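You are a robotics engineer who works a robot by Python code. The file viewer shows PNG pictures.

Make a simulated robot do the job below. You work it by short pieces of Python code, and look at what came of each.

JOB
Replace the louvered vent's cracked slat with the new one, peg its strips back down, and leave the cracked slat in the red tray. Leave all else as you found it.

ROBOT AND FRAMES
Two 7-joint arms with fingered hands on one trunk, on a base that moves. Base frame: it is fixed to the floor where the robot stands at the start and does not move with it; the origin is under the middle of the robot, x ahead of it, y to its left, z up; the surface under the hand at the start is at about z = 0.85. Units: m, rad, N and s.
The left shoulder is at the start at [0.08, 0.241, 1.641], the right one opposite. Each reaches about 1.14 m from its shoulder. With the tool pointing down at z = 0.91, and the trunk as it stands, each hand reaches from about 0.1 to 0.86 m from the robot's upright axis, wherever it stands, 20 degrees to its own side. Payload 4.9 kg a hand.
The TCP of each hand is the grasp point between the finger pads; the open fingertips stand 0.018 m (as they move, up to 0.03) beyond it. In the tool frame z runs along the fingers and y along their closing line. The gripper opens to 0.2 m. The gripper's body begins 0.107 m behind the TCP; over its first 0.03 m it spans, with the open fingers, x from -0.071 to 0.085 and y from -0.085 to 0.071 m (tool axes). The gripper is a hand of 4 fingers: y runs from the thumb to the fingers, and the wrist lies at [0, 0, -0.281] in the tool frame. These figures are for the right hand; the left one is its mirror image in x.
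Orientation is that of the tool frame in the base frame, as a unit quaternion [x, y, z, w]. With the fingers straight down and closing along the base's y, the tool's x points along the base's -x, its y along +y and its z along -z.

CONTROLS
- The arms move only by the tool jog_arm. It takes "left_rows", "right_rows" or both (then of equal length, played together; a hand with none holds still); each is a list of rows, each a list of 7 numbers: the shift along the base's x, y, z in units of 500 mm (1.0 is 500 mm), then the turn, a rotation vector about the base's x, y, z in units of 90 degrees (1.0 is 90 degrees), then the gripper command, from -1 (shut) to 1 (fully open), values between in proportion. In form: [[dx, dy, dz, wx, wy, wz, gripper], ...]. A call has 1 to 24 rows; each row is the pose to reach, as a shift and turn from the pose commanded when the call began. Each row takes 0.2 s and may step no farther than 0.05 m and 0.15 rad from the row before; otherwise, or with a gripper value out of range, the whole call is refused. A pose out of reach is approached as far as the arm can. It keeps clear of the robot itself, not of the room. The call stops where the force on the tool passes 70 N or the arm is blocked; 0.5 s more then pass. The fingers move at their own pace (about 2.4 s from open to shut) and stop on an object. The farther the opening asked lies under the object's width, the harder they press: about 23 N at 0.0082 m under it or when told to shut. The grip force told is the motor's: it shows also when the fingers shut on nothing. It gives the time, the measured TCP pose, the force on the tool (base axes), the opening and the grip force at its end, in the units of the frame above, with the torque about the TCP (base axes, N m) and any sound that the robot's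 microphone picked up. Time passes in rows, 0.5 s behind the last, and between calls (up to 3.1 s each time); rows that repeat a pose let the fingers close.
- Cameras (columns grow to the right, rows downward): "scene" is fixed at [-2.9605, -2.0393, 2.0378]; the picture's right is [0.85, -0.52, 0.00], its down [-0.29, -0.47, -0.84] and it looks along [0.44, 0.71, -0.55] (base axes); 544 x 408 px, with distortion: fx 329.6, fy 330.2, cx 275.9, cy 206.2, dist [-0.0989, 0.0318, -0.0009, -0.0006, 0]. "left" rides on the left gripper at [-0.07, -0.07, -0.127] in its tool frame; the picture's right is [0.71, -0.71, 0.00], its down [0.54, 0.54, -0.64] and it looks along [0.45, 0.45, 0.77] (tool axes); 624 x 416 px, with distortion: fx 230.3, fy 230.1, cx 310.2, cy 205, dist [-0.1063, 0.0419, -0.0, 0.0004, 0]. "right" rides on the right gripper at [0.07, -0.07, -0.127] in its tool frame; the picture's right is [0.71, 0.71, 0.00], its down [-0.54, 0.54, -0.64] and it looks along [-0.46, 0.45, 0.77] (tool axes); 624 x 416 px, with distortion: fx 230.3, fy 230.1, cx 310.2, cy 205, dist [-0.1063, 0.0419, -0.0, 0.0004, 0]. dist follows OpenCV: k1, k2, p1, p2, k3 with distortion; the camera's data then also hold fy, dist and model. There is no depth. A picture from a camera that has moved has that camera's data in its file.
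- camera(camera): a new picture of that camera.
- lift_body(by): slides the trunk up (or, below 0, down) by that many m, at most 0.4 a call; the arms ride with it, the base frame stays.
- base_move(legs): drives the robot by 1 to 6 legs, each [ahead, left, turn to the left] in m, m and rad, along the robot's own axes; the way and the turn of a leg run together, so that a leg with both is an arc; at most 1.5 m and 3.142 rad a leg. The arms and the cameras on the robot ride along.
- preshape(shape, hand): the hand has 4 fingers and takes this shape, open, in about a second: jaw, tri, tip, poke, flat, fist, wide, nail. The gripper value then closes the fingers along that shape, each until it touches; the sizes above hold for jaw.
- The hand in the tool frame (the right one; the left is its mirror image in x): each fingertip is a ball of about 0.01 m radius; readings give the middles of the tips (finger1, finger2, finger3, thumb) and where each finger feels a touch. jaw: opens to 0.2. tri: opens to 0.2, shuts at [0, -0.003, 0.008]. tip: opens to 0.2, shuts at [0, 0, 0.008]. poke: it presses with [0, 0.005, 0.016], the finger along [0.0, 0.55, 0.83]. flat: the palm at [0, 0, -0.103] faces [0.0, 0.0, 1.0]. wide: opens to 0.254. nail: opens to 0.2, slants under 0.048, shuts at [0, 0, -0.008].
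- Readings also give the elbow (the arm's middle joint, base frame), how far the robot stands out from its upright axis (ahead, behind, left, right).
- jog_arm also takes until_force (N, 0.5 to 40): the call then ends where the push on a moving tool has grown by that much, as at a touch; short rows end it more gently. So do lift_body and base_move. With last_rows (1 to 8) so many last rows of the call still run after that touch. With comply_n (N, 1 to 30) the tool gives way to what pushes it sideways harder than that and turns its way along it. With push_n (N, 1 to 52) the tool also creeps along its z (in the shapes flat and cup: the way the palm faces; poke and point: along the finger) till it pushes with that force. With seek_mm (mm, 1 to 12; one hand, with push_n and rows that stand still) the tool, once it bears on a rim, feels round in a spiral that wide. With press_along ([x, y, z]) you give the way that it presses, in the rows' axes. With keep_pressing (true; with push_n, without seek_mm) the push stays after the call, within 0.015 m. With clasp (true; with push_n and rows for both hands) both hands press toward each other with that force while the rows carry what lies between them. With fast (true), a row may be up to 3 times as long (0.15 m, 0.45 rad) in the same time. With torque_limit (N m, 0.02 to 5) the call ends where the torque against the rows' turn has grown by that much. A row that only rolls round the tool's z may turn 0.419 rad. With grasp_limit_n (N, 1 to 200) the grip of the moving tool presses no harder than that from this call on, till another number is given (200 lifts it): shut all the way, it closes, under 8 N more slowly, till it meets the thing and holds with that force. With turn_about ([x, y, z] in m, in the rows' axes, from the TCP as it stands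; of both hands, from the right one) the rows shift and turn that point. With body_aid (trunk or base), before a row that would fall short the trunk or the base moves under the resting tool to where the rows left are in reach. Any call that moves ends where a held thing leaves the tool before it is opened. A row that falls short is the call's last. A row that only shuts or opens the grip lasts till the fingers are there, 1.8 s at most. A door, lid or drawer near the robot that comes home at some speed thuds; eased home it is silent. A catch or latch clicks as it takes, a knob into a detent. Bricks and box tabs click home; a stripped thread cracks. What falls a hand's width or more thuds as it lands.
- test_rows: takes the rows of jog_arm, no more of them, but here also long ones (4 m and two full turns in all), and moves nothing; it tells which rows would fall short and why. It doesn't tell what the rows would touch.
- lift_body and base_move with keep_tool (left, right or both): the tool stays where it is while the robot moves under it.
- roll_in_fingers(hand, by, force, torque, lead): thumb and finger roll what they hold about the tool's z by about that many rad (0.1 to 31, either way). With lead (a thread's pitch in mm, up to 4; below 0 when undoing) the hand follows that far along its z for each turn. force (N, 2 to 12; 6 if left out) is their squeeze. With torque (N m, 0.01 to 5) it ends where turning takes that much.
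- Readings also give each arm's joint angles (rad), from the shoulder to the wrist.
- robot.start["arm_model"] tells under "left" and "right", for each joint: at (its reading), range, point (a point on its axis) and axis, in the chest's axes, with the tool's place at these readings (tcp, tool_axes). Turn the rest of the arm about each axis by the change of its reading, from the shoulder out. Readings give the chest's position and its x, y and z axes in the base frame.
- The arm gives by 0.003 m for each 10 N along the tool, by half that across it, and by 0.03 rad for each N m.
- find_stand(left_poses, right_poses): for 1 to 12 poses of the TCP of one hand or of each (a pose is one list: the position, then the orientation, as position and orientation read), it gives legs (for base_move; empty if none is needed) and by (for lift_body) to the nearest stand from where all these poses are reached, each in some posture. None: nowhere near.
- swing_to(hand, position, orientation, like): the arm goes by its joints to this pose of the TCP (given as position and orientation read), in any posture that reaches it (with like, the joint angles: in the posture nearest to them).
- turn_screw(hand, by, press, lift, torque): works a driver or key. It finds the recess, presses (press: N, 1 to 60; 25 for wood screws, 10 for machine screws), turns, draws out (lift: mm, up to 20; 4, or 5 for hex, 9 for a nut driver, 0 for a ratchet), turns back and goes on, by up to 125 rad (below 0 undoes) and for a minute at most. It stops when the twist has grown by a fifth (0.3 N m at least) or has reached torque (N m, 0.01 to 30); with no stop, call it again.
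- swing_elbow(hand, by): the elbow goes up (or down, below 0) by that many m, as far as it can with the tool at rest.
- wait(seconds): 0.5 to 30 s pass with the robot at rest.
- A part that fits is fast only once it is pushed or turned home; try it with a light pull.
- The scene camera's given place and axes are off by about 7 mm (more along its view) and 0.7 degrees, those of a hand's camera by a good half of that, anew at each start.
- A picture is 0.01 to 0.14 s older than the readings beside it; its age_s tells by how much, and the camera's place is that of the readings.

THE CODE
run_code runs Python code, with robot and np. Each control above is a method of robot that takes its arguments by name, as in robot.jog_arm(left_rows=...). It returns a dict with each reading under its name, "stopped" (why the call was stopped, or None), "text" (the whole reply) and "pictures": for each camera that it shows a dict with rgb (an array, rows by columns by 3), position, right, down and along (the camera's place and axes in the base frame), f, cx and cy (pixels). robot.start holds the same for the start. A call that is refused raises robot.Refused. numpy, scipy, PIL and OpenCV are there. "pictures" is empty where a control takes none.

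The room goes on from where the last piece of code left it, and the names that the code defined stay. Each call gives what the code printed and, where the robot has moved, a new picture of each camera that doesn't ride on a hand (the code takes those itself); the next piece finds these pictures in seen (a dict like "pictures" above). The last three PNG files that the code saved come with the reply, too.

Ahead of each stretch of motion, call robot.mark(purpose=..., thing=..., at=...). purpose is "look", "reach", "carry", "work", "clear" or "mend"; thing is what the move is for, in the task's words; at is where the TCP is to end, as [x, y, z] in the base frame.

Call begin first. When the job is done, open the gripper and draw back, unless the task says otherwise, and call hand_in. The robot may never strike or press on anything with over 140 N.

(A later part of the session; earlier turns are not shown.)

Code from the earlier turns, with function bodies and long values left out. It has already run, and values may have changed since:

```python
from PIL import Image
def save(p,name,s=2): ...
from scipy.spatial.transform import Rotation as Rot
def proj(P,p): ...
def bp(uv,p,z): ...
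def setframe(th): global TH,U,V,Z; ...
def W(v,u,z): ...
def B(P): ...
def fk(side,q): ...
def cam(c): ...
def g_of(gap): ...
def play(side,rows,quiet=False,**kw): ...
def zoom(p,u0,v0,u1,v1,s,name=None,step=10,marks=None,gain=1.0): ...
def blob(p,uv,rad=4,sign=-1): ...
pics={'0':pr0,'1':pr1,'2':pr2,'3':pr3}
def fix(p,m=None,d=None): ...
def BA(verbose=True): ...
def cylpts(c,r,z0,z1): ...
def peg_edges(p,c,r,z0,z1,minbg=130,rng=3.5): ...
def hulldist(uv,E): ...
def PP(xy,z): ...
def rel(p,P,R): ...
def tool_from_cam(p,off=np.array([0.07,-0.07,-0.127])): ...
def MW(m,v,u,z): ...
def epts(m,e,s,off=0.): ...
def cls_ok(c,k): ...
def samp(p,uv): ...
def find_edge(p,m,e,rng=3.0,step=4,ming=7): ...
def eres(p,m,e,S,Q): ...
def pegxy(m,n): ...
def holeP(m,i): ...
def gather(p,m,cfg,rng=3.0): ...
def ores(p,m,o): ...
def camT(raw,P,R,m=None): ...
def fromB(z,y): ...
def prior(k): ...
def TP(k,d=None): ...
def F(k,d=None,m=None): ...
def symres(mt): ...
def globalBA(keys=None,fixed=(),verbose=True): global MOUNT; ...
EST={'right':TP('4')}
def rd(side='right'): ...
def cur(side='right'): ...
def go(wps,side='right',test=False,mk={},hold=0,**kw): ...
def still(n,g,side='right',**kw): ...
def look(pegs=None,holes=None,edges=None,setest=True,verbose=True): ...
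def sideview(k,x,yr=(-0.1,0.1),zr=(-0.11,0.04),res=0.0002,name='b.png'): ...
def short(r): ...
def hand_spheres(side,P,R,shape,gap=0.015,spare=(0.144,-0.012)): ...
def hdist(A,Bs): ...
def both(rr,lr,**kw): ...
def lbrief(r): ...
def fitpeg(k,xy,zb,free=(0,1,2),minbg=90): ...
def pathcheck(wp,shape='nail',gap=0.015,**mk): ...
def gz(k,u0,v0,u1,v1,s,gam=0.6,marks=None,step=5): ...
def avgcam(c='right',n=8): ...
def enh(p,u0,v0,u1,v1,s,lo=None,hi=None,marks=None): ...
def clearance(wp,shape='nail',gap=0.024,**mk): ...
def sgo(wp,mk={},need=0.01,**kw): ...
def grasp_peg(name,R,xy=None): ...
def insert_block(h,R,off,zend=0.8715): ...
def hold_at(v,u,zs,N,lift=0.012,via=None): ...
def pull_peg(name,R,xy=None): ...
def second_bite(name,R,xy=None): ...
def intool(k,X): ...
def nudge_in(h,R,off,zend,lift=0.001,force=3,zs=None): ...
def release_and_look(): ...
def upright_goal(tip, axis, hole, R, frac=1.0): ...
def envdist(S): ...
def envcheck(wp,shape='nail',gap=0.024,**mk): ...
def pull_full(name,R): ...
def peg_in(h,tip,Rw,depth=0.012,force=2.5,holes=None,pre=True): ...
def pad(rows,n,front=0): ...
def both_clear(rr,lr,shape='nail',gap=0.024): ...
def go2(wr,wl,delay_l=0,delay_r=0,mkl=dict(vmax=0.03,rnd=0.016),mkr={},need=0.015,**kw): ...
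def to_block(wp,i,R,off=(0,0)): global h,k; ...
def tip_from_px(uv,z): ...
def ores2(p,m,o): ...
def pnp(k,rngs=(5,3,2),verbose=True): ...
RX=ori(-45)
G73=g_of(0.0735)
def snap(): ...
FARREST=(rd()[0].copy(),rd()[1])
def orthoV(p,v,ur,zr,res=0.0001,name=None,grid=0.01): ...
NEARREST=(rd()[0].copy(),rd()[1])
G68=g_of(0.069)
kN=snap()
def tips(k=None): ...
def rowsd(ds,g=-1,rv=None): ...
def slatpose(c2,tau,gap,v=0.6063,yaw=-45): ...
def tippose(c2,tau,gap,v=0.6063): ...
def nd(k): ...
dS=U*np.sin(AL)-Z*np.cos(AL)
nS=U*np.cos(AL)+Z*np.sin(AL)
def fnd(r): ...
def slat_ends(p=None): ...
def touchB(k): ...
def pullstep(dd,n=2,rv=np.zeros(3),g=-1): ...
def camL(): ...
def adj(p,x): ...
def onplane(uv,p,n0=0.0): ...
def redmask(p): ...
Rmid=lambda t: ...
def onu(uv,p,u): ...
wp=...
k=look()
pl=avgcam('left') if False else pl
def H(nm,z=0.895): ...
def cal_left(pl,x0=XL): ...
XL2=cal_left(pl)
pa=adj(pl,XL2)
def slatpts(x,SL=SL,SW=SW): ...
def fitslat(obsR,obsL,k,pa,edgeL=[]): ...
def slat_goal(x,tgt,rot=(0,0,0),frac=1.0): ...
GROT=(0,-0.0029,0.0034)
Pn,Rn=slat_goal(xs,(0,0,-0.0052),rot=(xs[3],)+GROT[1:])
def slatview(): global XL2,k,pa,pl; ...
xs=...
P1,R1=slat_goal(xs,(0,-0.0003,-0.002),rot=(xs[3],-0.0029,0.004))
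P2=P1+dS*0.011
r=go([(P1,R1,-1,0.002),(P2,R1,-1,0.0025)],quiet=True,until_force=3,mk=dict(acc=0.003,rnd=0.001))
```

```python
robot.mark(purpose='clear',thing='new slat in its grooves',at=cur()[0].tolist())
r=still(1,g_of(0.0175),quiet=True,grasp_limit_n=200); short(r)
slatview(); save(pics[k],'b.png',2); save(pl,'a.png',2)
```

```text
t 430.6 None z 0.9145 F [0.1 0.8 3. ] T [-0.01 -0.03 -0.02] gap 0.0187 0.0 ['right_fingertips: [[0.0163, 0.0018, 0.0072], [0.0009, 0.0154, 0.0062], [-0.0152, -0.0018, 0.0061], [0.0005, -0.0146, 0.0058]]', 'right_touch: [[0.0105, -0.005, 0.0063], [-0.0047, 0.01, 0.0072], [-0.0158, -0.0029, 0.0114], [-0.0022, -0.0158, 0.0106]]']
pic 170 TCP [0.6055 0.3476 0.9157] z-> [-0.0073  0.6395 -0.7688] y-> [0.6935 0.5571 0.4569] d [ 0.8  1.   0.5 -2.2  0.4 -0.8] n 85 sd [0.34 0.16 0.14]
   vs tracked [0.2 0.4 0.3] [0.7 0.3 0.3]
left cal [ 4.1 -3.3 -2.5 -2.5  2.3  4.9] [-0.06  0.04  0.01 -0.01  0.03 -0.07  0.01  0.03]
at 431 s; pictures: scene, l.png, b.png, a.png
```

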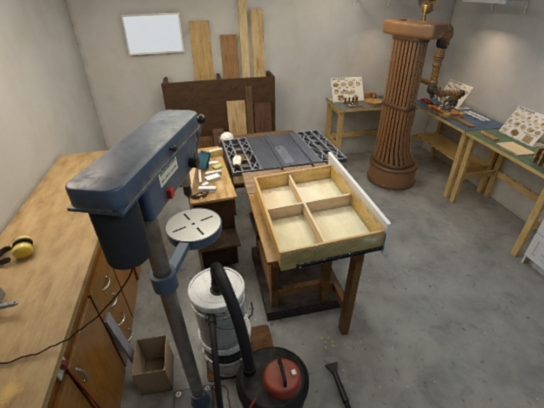

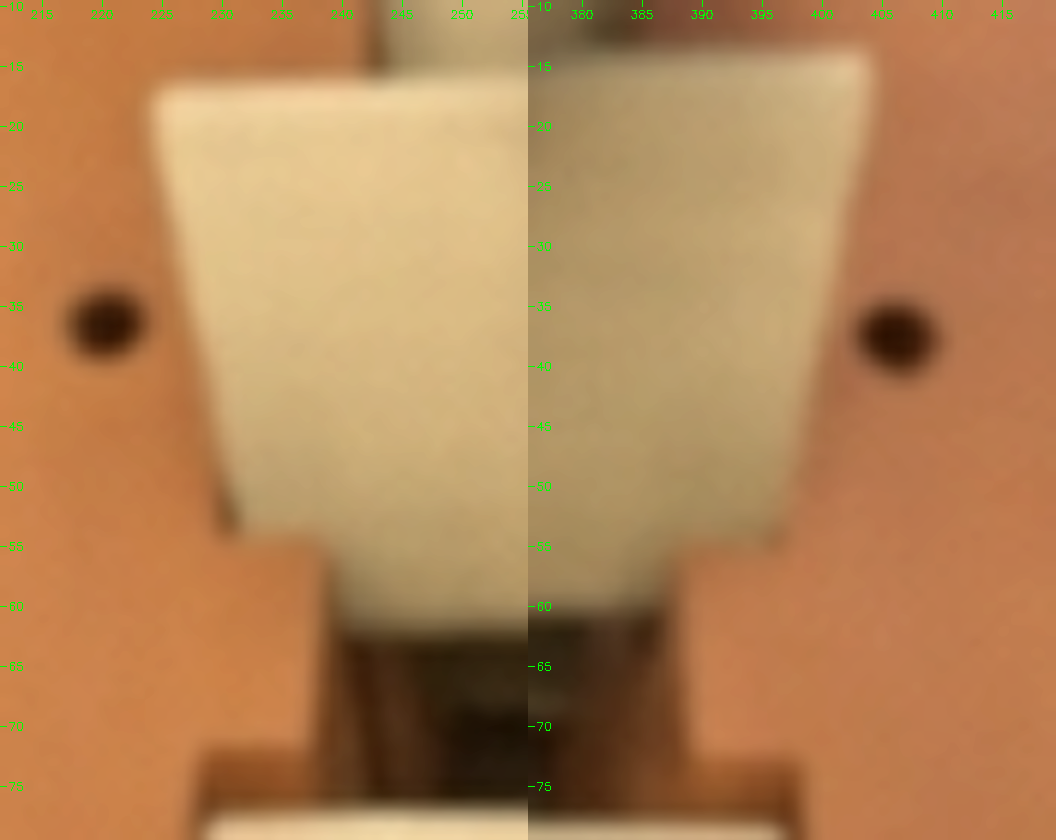

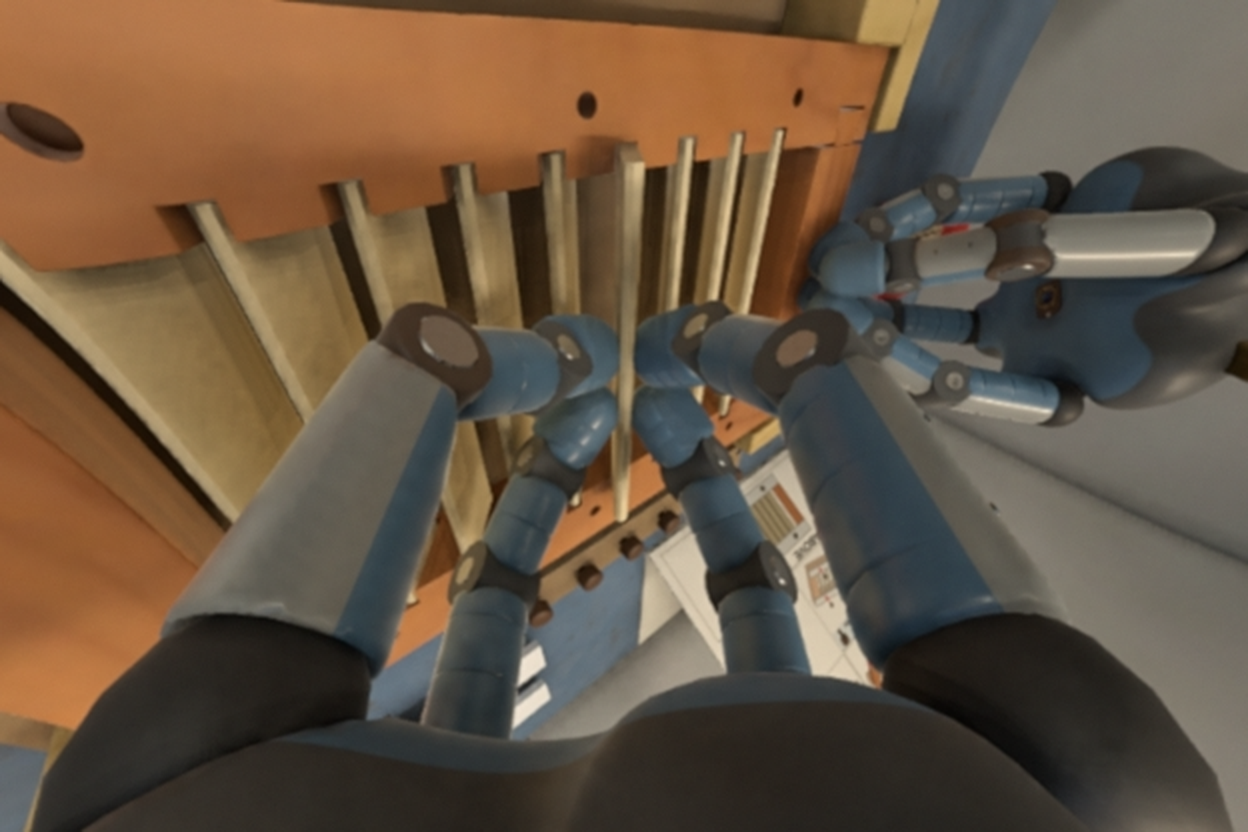

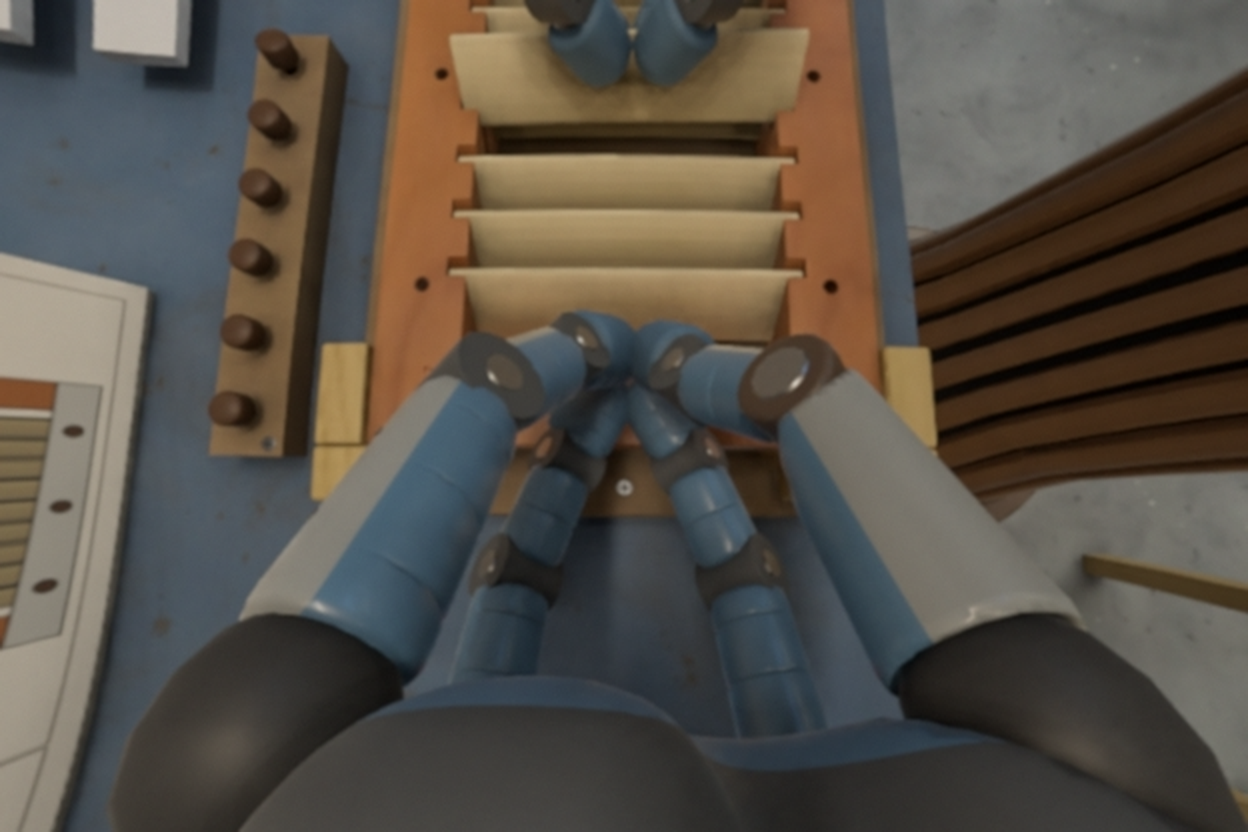

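```python
P,R=cur()
r=go([(P-dS*0.004+nS*0.0012,R,g_of(0.0175),0.002)],quiet=True,mk=dict(acc=0.003)); short(r)
slatview(); save(pics[k],'b.png',2); save(pl,'a.png',2)
```

```text
t 431.7 None z 0.9175 F [1.2 1.2 1.9] T [ 0.02 -0.05  0.01] gap 0.0187 0.0 ['right_fingertips: [[0.0166, 0.0011, 0.0065], [0.0003, 0.0158, 0.008], [-0.0167, -0.0013, 0.0069], [0.0002, -0.0178, 0.0063]]', 'right_touch: [[0.0097, -0.0068, 0.0068], [-0.0066, 0.0103, 0.0075], [-0.0128, 0.0034, 0.0088], [-0.0018, -0.0169, 0.0141]]']
pic 171 TCP [0.6046 0.3456 0.9183] z-> [-0.0084  0.6386 -0.7695] y-> [0.694  0.5578 0.4552] d [ 0.1  0.4  0.7 -2.3  0.8 -0.7] n 85 sd [0.35 0.17 0.14]
   vs tracked [-1.  -0.3 -1.3] [-1.2  1.4  0.2]
left cal [ 3.9 -3.2 -2.5 -2.3  2.   5.2] [-0.07  0.04 -0.02 -0.02  0.05 -0.08  0.03  0.06]
at 432 s; pictures: scene, l.png, b.png, a.png
```

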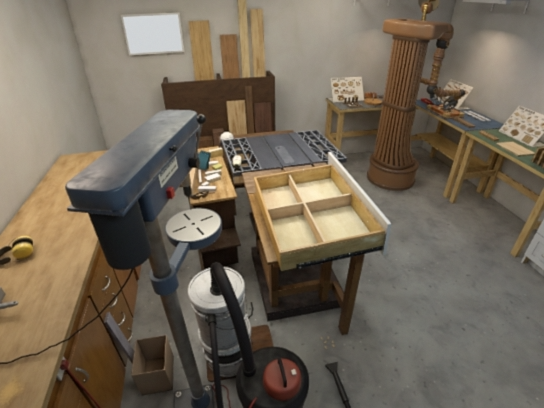

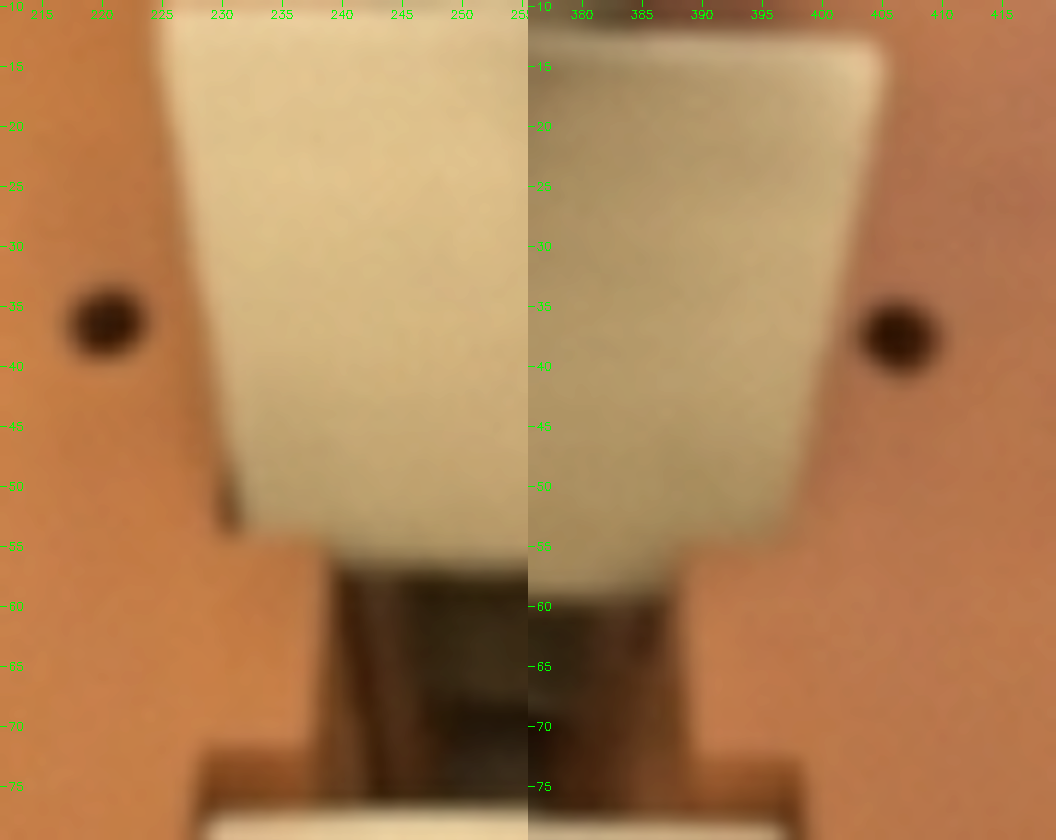

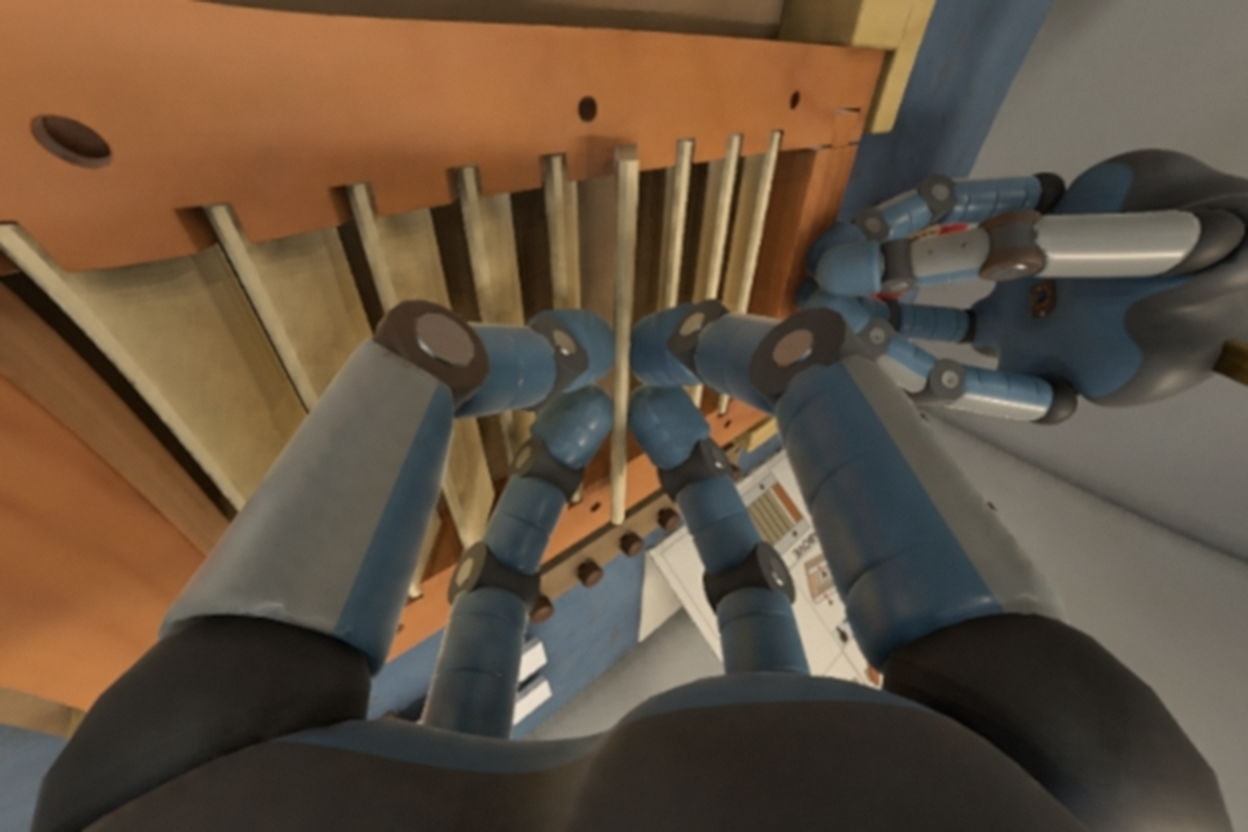

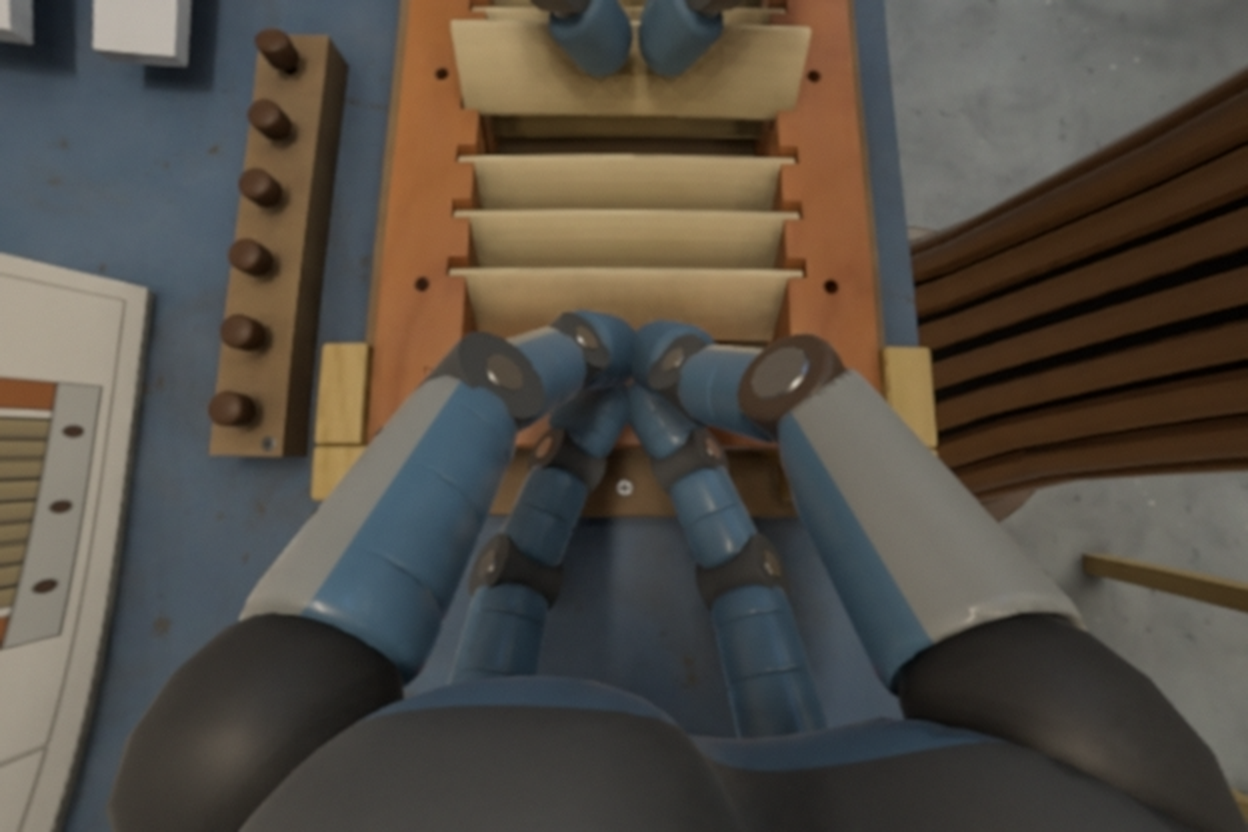

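```python
r=still(2,g_of(0.027),quiet=True,grasp_limit_n=200); short(r)
slatview(); save(pics[k],'b.png',2); save(pl,'a.png',2)
```

```text
t 432.8 None z 0.9176 F [0.1 0.4 3.7] T [ 0.01  0.   -0.04] gap 0.0292 10.9 ['right_fingertips: [[0.013, -0.0006, 0.0019], [0.0007, 0.0129, 0.0025], [-0.0131, -0.0007, 0.0018], [0.0, -0.017, 0.004]]']
pic 172 TCP [0.604  0.3449 0.9178] z-> [-0.0092  0.6378 -0.7701] y-> [0.6949 0.5579 0.4537] d [ 0.7  0.2  0.4 -2.5  1.6 -1.2] n 85 sd [0.35 0.16 0.14]
   vs tracked [-0.6 -0.7 -0.5] [-1.   1.4 -0.5]
left cal [ 3.8 -3.  -2.7 -3.9  2.1  5.5] [ 0.02 -0.02 -0.1  -0.07  0.03 -0.02  0.05  0.1 ]
at 433 s; pictures: scene, l.png, b.png, a.png
```

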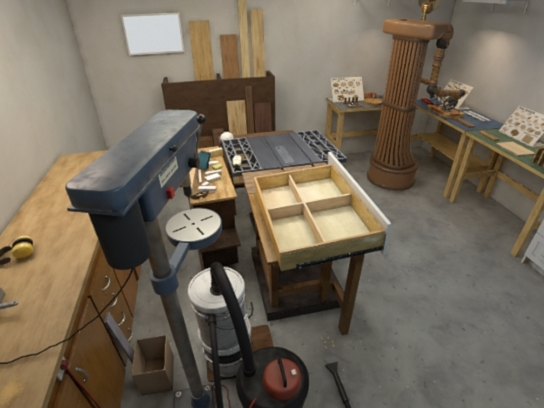

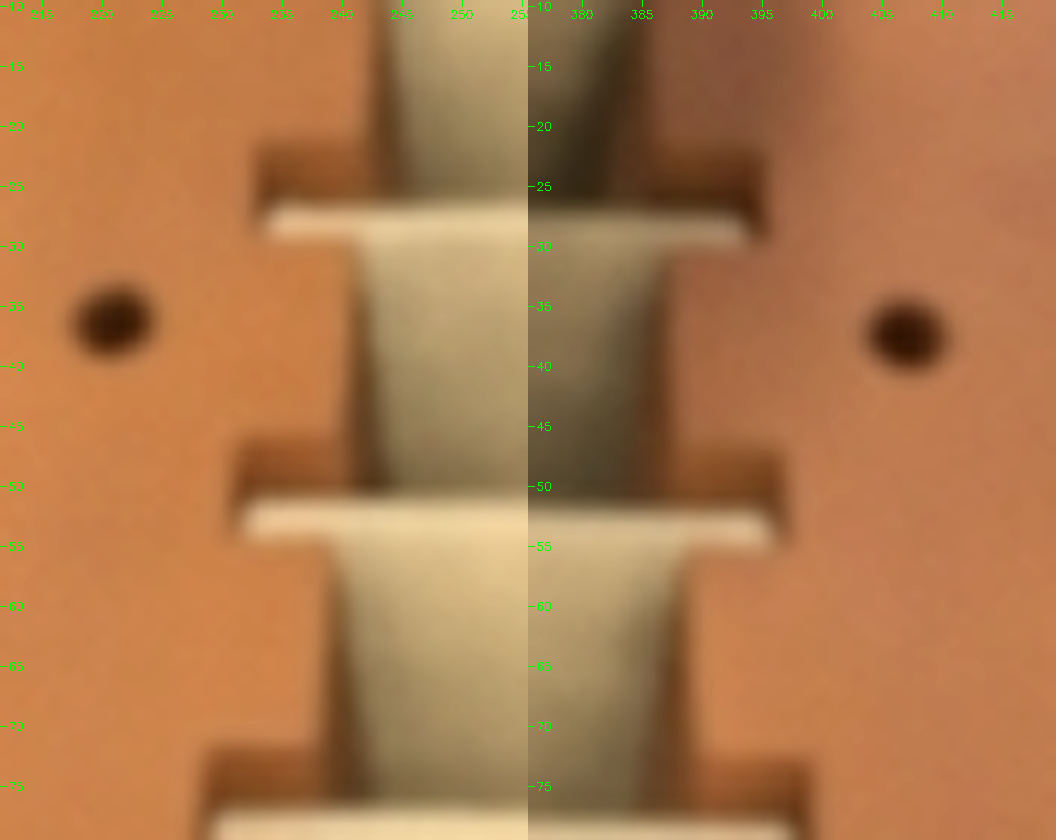

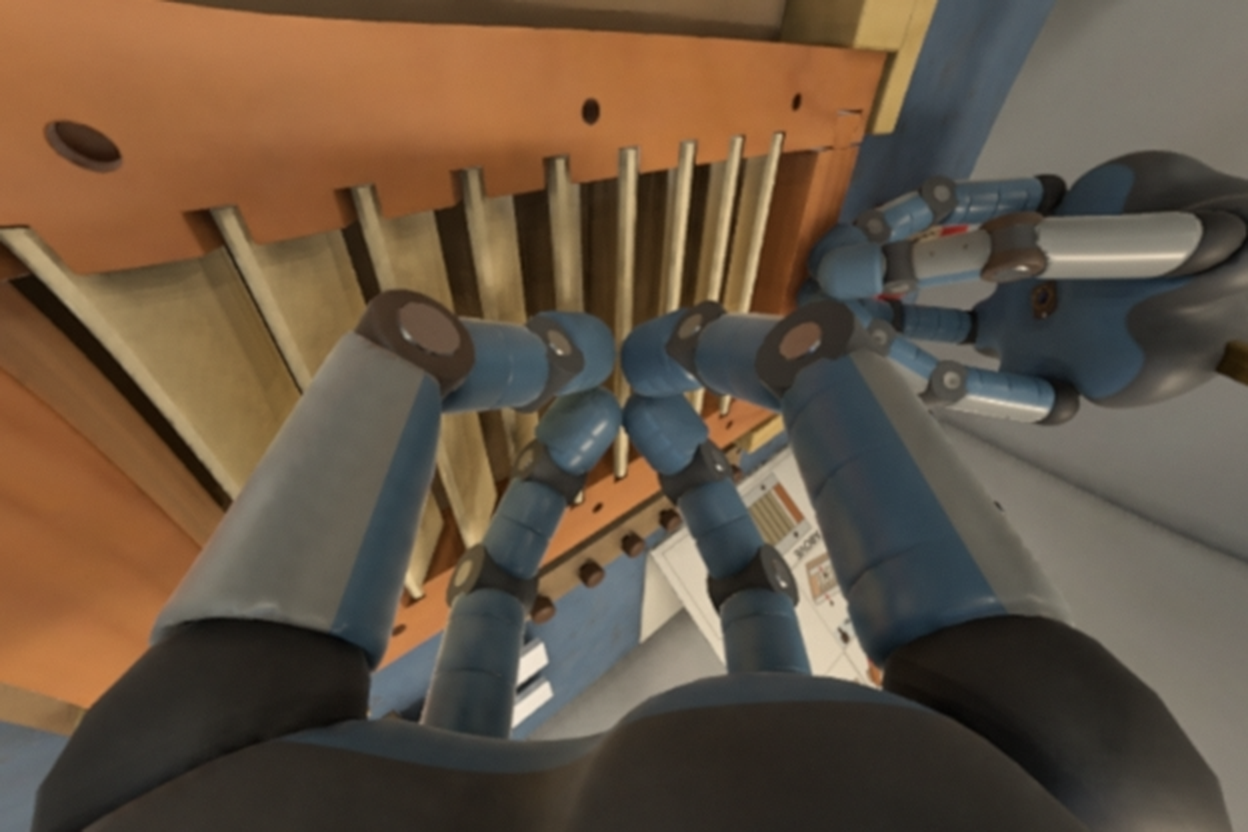

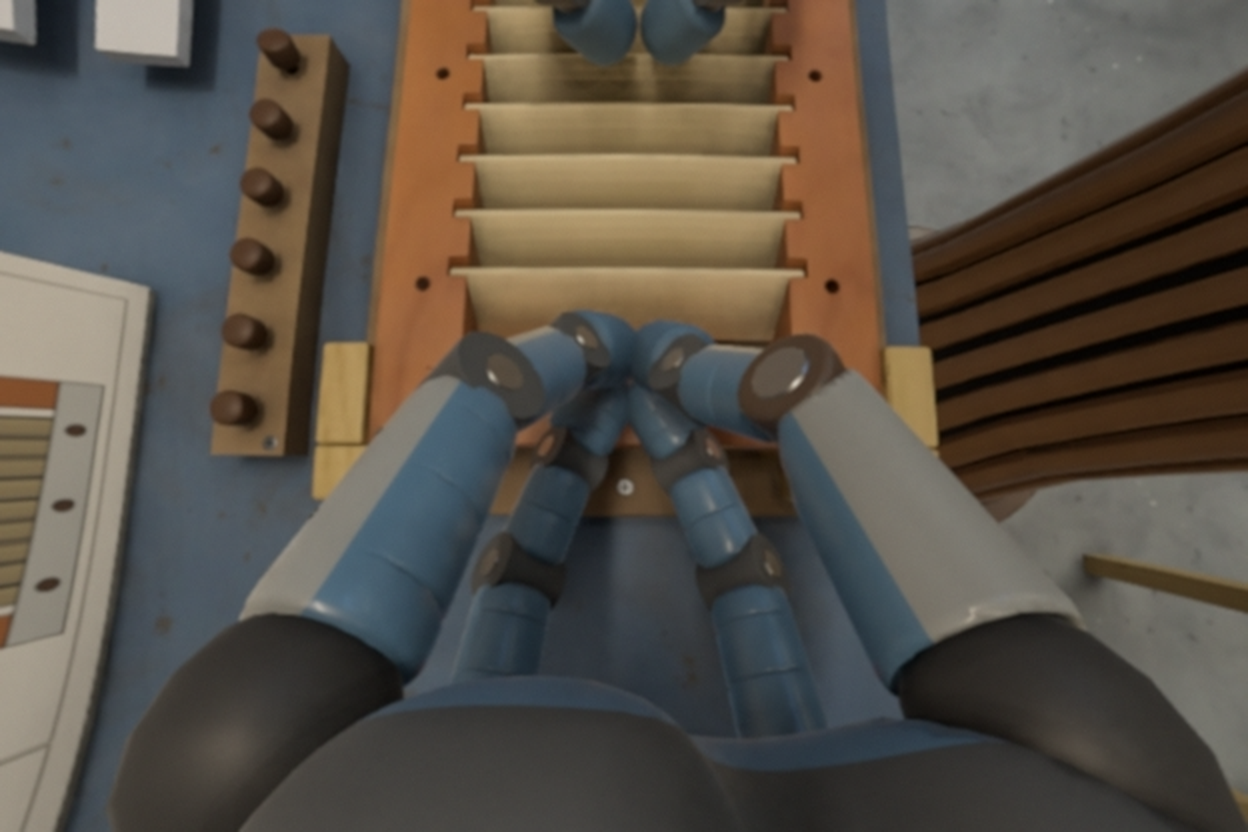

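```python
P,R=cur(); print(B(NEARREST) if np.ndim(NEARREST)==1 else NEARREST, B(FARREST) if np.ndim(FARREST)==1 else FARREST, G73, G68, g_of(0.069))
G69=g_of(0.069); G64=g_of(0.064)
PN=W(0.8575,0.1547,0.8742)
wp=[(P-dS*0.008+Z*0.012,R,g_of(0.035),0.02),(W(0.65,0.29,0.965),Rot.from_rotvec(V*np.radians(-14))*R,G69),(W(0.83,0.17,0.945),RX,G69),(PN+Z*0.05,RX,G69,0.03),(PN+Z*0.024,RX,G69,0.015)]
go(wp,test=True,mk=dict(rnd=0.02)); print(envcheck(wp,'jaw',0.069,rnd=0.02),clearance(wp,'jaw',0.069,rnd=0.02))
save(pics[kN],'a.png',2)
```

```text
Traceback (most recent call last):
  File "code176", line 1, in <module>
    P,R=cur(); print(B(NEARREST) if np.ndim(NEARREST)==1 else NEARREST, B(FARREST) if np.ndim(FARREST)==1 else FARREST, G73, G68, g_of(0.069))
                                    ~~~~~~~^^^^^^^^^^
ValueError: setting an array element with a sequence. The requested array has an inhomogeneous shape after 1 dimensions. The detected shape was (2,) + inhomogeneous part.
at 433 s; pictures: none, as the robot has not moved
```

```python
P,R=cur(); print(B(NEARREST[0]),B((NEARREST[1]*RX.inv()).as_rotvec()), B(FARREST[0]),B((FARREST[1]*RX.inv()).as_rotvec()), G73, G68, g_of(0.069))
G69=g_of(0.069); G64=g_of(0.064)
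PN=W(0.8575,0.1547,0.8742)
wp=[(P-dS*0.008+Z*0.012,R,g_of(0.035),0.02),(W(0.65,0.29,0.965),Rot.from_rotvec(V*np.radians(-14))*R,G69),(W(0.83,0.17,0.945),RX,G69),(PN+Z*0.05,RX,G69,0.03),(PN+Z*0.024,RX,G69,0.015)]
go(wp,test=True,mk=dict(rnd=0.02)); print(envcheck(wp,'jaw',0.069,rnd=0.02),clearance(wp,'jaw',0.069,rnd=0.02))
save(pics[kN],'a.png',2)
```

```text
[0.85752949 0.15469202 0.8742    ] [ 0.00148915 -0.00240643 -0.00721766] [0.92896555 0.15455176 0.8752    ] [0.00045844 0.00194693 0.0027465 ] -0.2650000000000001 -0.30999999999999994 -0.30999999999999994
13 rows every row is in reach
{'blkF1': 0.118, 'blkF1b': 0.14, 'blkF0': 0.028, 'blkF0b': 0.029, 'vent': -0.013, 'pegblock': 0.081, 'base': 0.019, 'bench': 0.028, 'card': 0.2} 0.0921
at 433 s; pictures: scene, a.png
```

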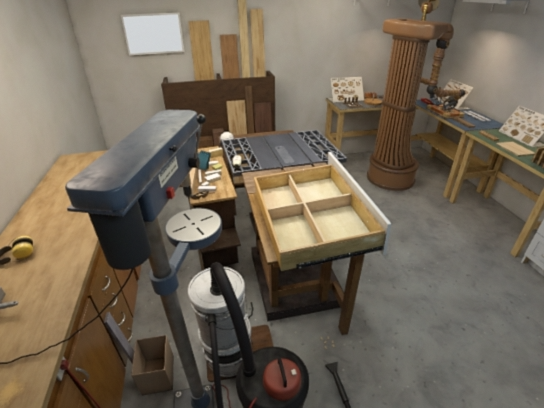

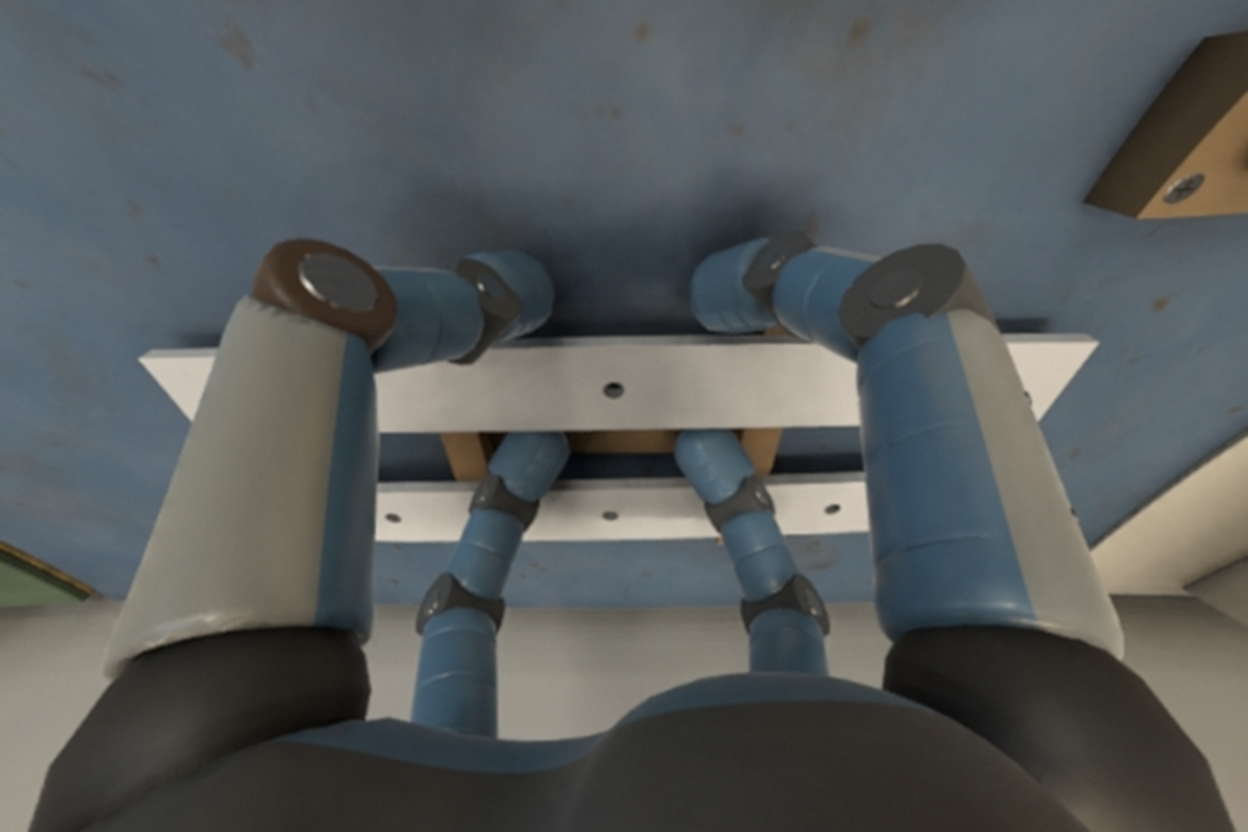

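```python
wp=[(P-dS*0.008+Z*0.014,R,g_of(0.033),0.02),(W(0.65,0.29,0.965),Rot.from_rotvec(V*np.radians(-14))*R,g_of(0.05)),(W(0.83,0.17,0.945),RX,G69),(PN+Z*0.05,RX,G69,0.03),(PN+Z*0.024,RX,G69,0.015)]
robot.mark(purpose='reach',thing='near strip of the louvered vent',at=PN.tolist())
r=go(wp,quiet=True,mk=dict(rnd=0.02),grasp_limit_n=200); short(r)
k=snap(); save(pics[k],'a.png',2); print(B(TP(k)[0]),B(rd()[0]))
pl=cam('left'); save(pl,'l.png',2)
```

```text
t 435.8 None z 0.8987 F [-0.3 -0.3  0.2] T [ 0.03 -0.02 -0.03] gap 0.0689 0.0 ['right_fingertips: [[0.0443, -0.001, 0.0084], [0.0004, 0.0442, 0.0082], [-0.0442, 0.0009, 0.0067], [0.0003, -0.0432, 0.0087]]']
[0.85738676 0.15254527 0.89860609] [0.85683681 0.15203492 0.8987    ]
at 436 s; pictures: scene, a.png, l.png
```

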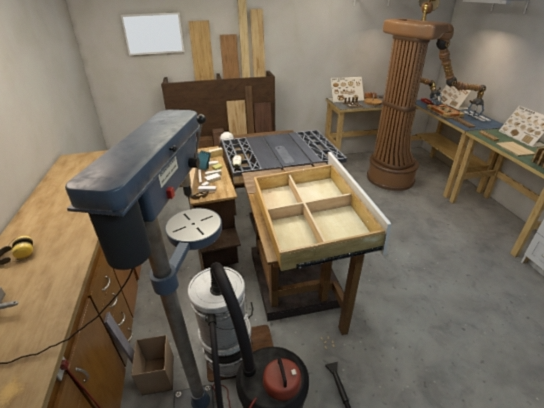

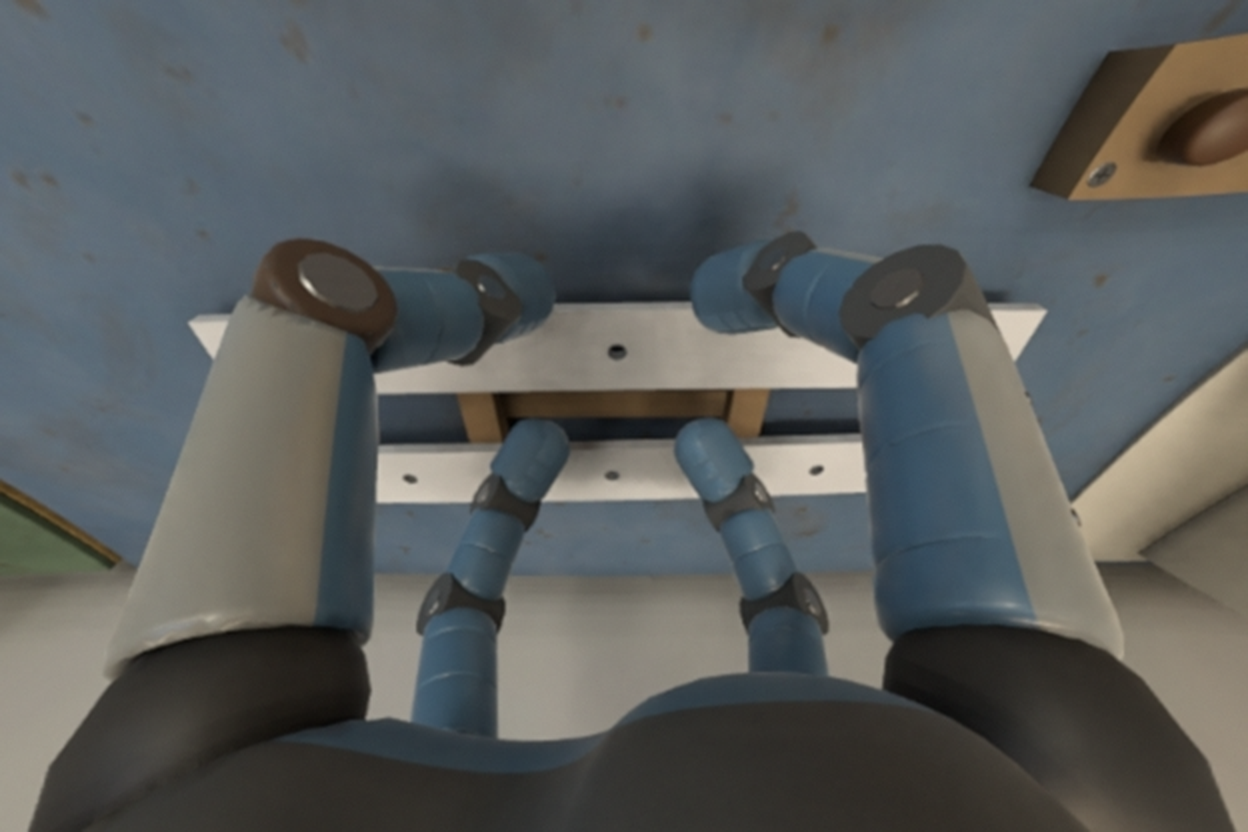

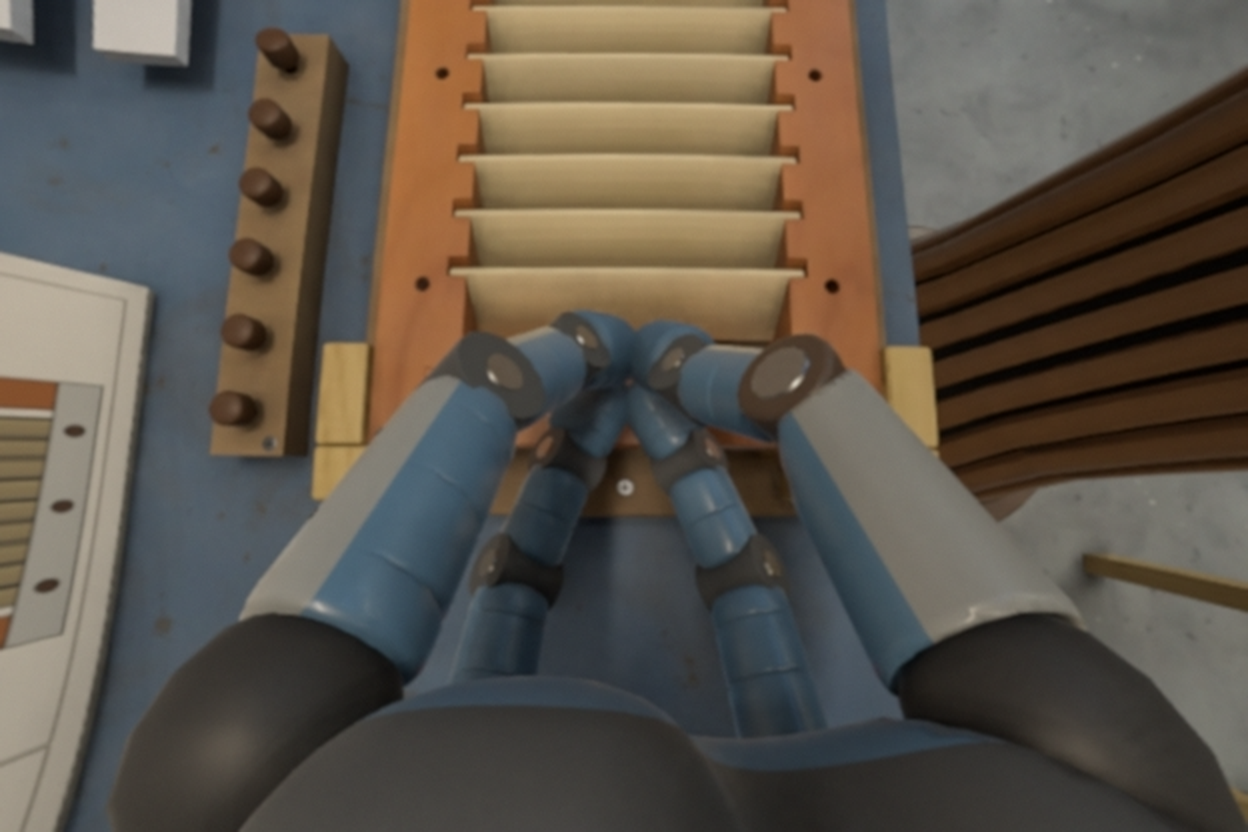

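```python
zR=0.8715
hc=bp(blob(pics[k],(309,175.5),rad=6),F(k),zR); c1=bp((94.7,160.7),F(k),zR); c2=bp((523,155),F(k),zR)
yaw=np.arctan2(-B(c2-c1)[0],B(c2-c1)[1]); print(B(hc),B(c1),B(c2),np.degrees(yaw))
e1=bp((309,154.5),F(k),zR); e2=bp((309,195.3),F(k),zR); print(B(e1),B(e2))
fh=[B(bp(blob(pics[k],uv,rad=5),F(k),zR)) for uv in [(205,239),(306,237.5),(408,234.5)]]; print(np.round(fh,4))
EST['right']=TP(k); P,R=cur(); print(np.degrees(B((R*RX.inv()).as_rotvec())))
Rg=Rot.from_rotvec(Z*yaw)*RX
Pg=W((B(e1)[0]+B(e2)[0])/2,B(hc)[1]+0.005,0.8745); print(B(Pg))
r=go([(Pg+Z*0.014,Rg,G69,0.01),(Pg,Rg,G69,0.006)],quiet=True,until_force=3,mk=dict(rnd=0.005,acc=0.006)); short(r)
k=snap(); save(pics[k],'a.png',2); print(B(TP(k)[0]),B(rd()[0]))
```

```text
[0.85719   0.1509285 0.8715   ] [ 0.84147203 -0.01289746  0.8715    ] [0.83826198 0.31566552 0.8715    ] 0.5597611696195763
[0.83961415 0.15176086 0.8715    ] [0.87670997 0.15163839 0.8715    ]
[[0.9303 0.048  0.8715]
 [0.9275 0.1482 0.8715]
 [0.9258 0.2482 0.8715]]
[ 0.35662546 -0.01308197  0.02955209]
[0.85816206 0.1559285  0.8745    ]
t 437.2 None z 0.8749 F [ 0.1 -0.8  1.6] T [-0.03 -0.04  0.03] gap 0.0689 0.2 ['right_fingertips: [[0.0443, -0.001, 0.0084], [0.0, 0.0428, 0.0076], [-0.0442, 0.0009, 0.0067], [0.0005, -0.0435, 0.0085]]', 'right_touch: [-, [0.0025, 0.0424, 0.0191], [-0.0418, 0.0019, 0.0184], -]']
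[0.86030078 0.15745895 0.87454966] [0.85958156 0.15769851 0.8749    ]
at 437 s; pictures: scene, a.png
```

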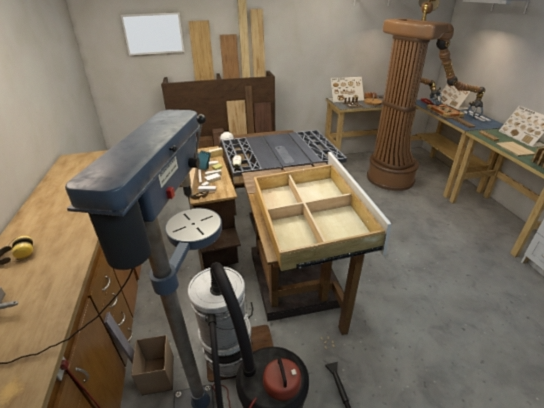

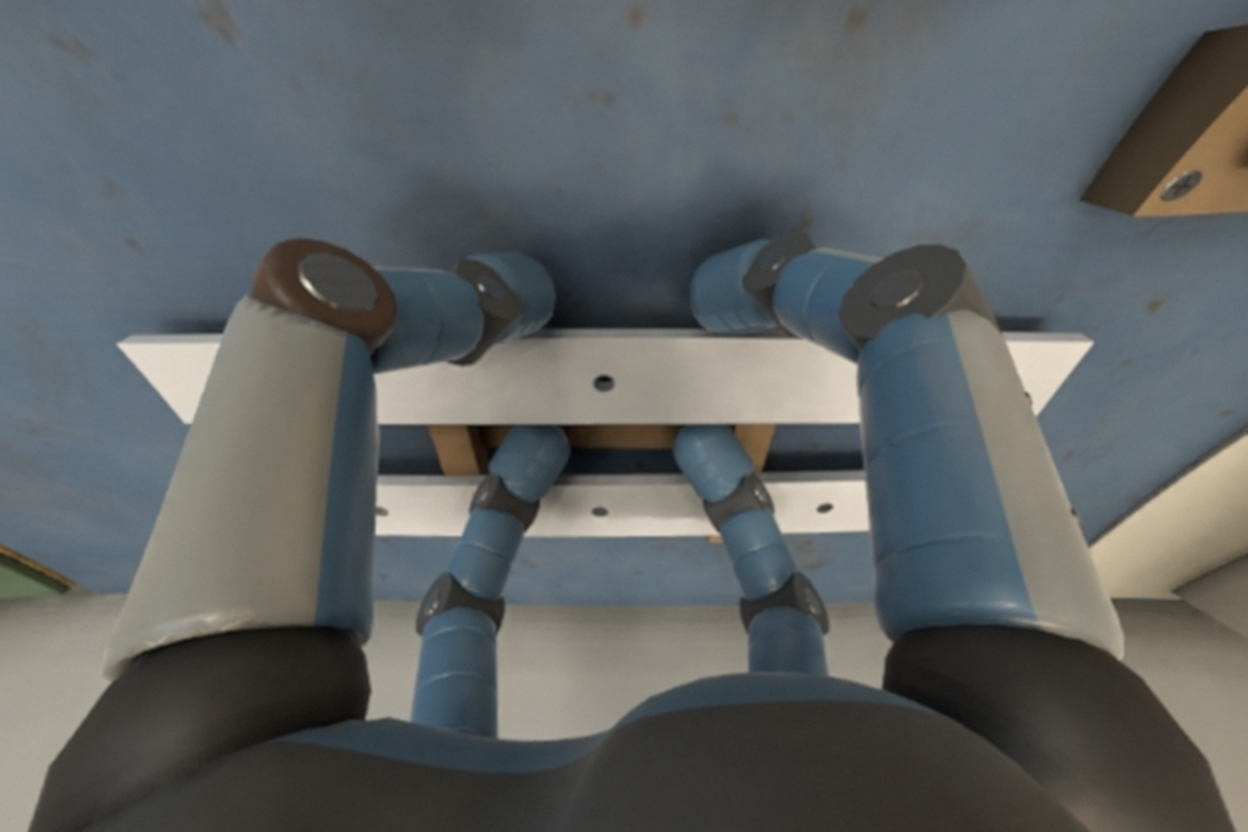

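```python
hc=bp(blob(pics[k],(302,191.5),rad=6),F(k),zR); print(B(hc),B(hc-TP(k)[0])*1000)
EST['right']=TP(k); P,R=cur()
r=go([(P+Z*0.001-V*0.0017,R,G64,0.003)],quiet=True,mk=dict(acc=0.004)); short(r)
if 'right_touch' not in r['text']:
    r=still(1,-1,quiet=True,grasp_limit_n=14); short(r)
k=snap(); save(pics[k],'a.png',2); print(B(TP(k)[0]),B(rd()[0]))
```

```text
[0.85727341 0.15126803 0.8715    ] [-3.02737088 -6.1909201  -3.04966443]
t 437.9 None z 0.8732 F [ 0.4 -0.1 -0.3] T [-0.01  0.03 -0.05] gap 0.0628 0.0 ['right_fingertips: [[0.034, -0.0023, 0.005], [-0.0021, 0.0344, 0.0051], [-0.0344, 0.0015, 0.005], [-0.0002, -0.0357, 0.0066]]', 'right_touch: [[0.0291, 0.0031, 0.0049], [0.0031, 0.0285, 0.0053], [-0.0292, -0.0042, 0.0052], [-0.0057, -0.0306, 0.006]]']
[0.85902554 0.15700357 0.87364306] [0.8579384  0.15662147 0.8732    ]
at 438 s; pictures: scene, a.png
```

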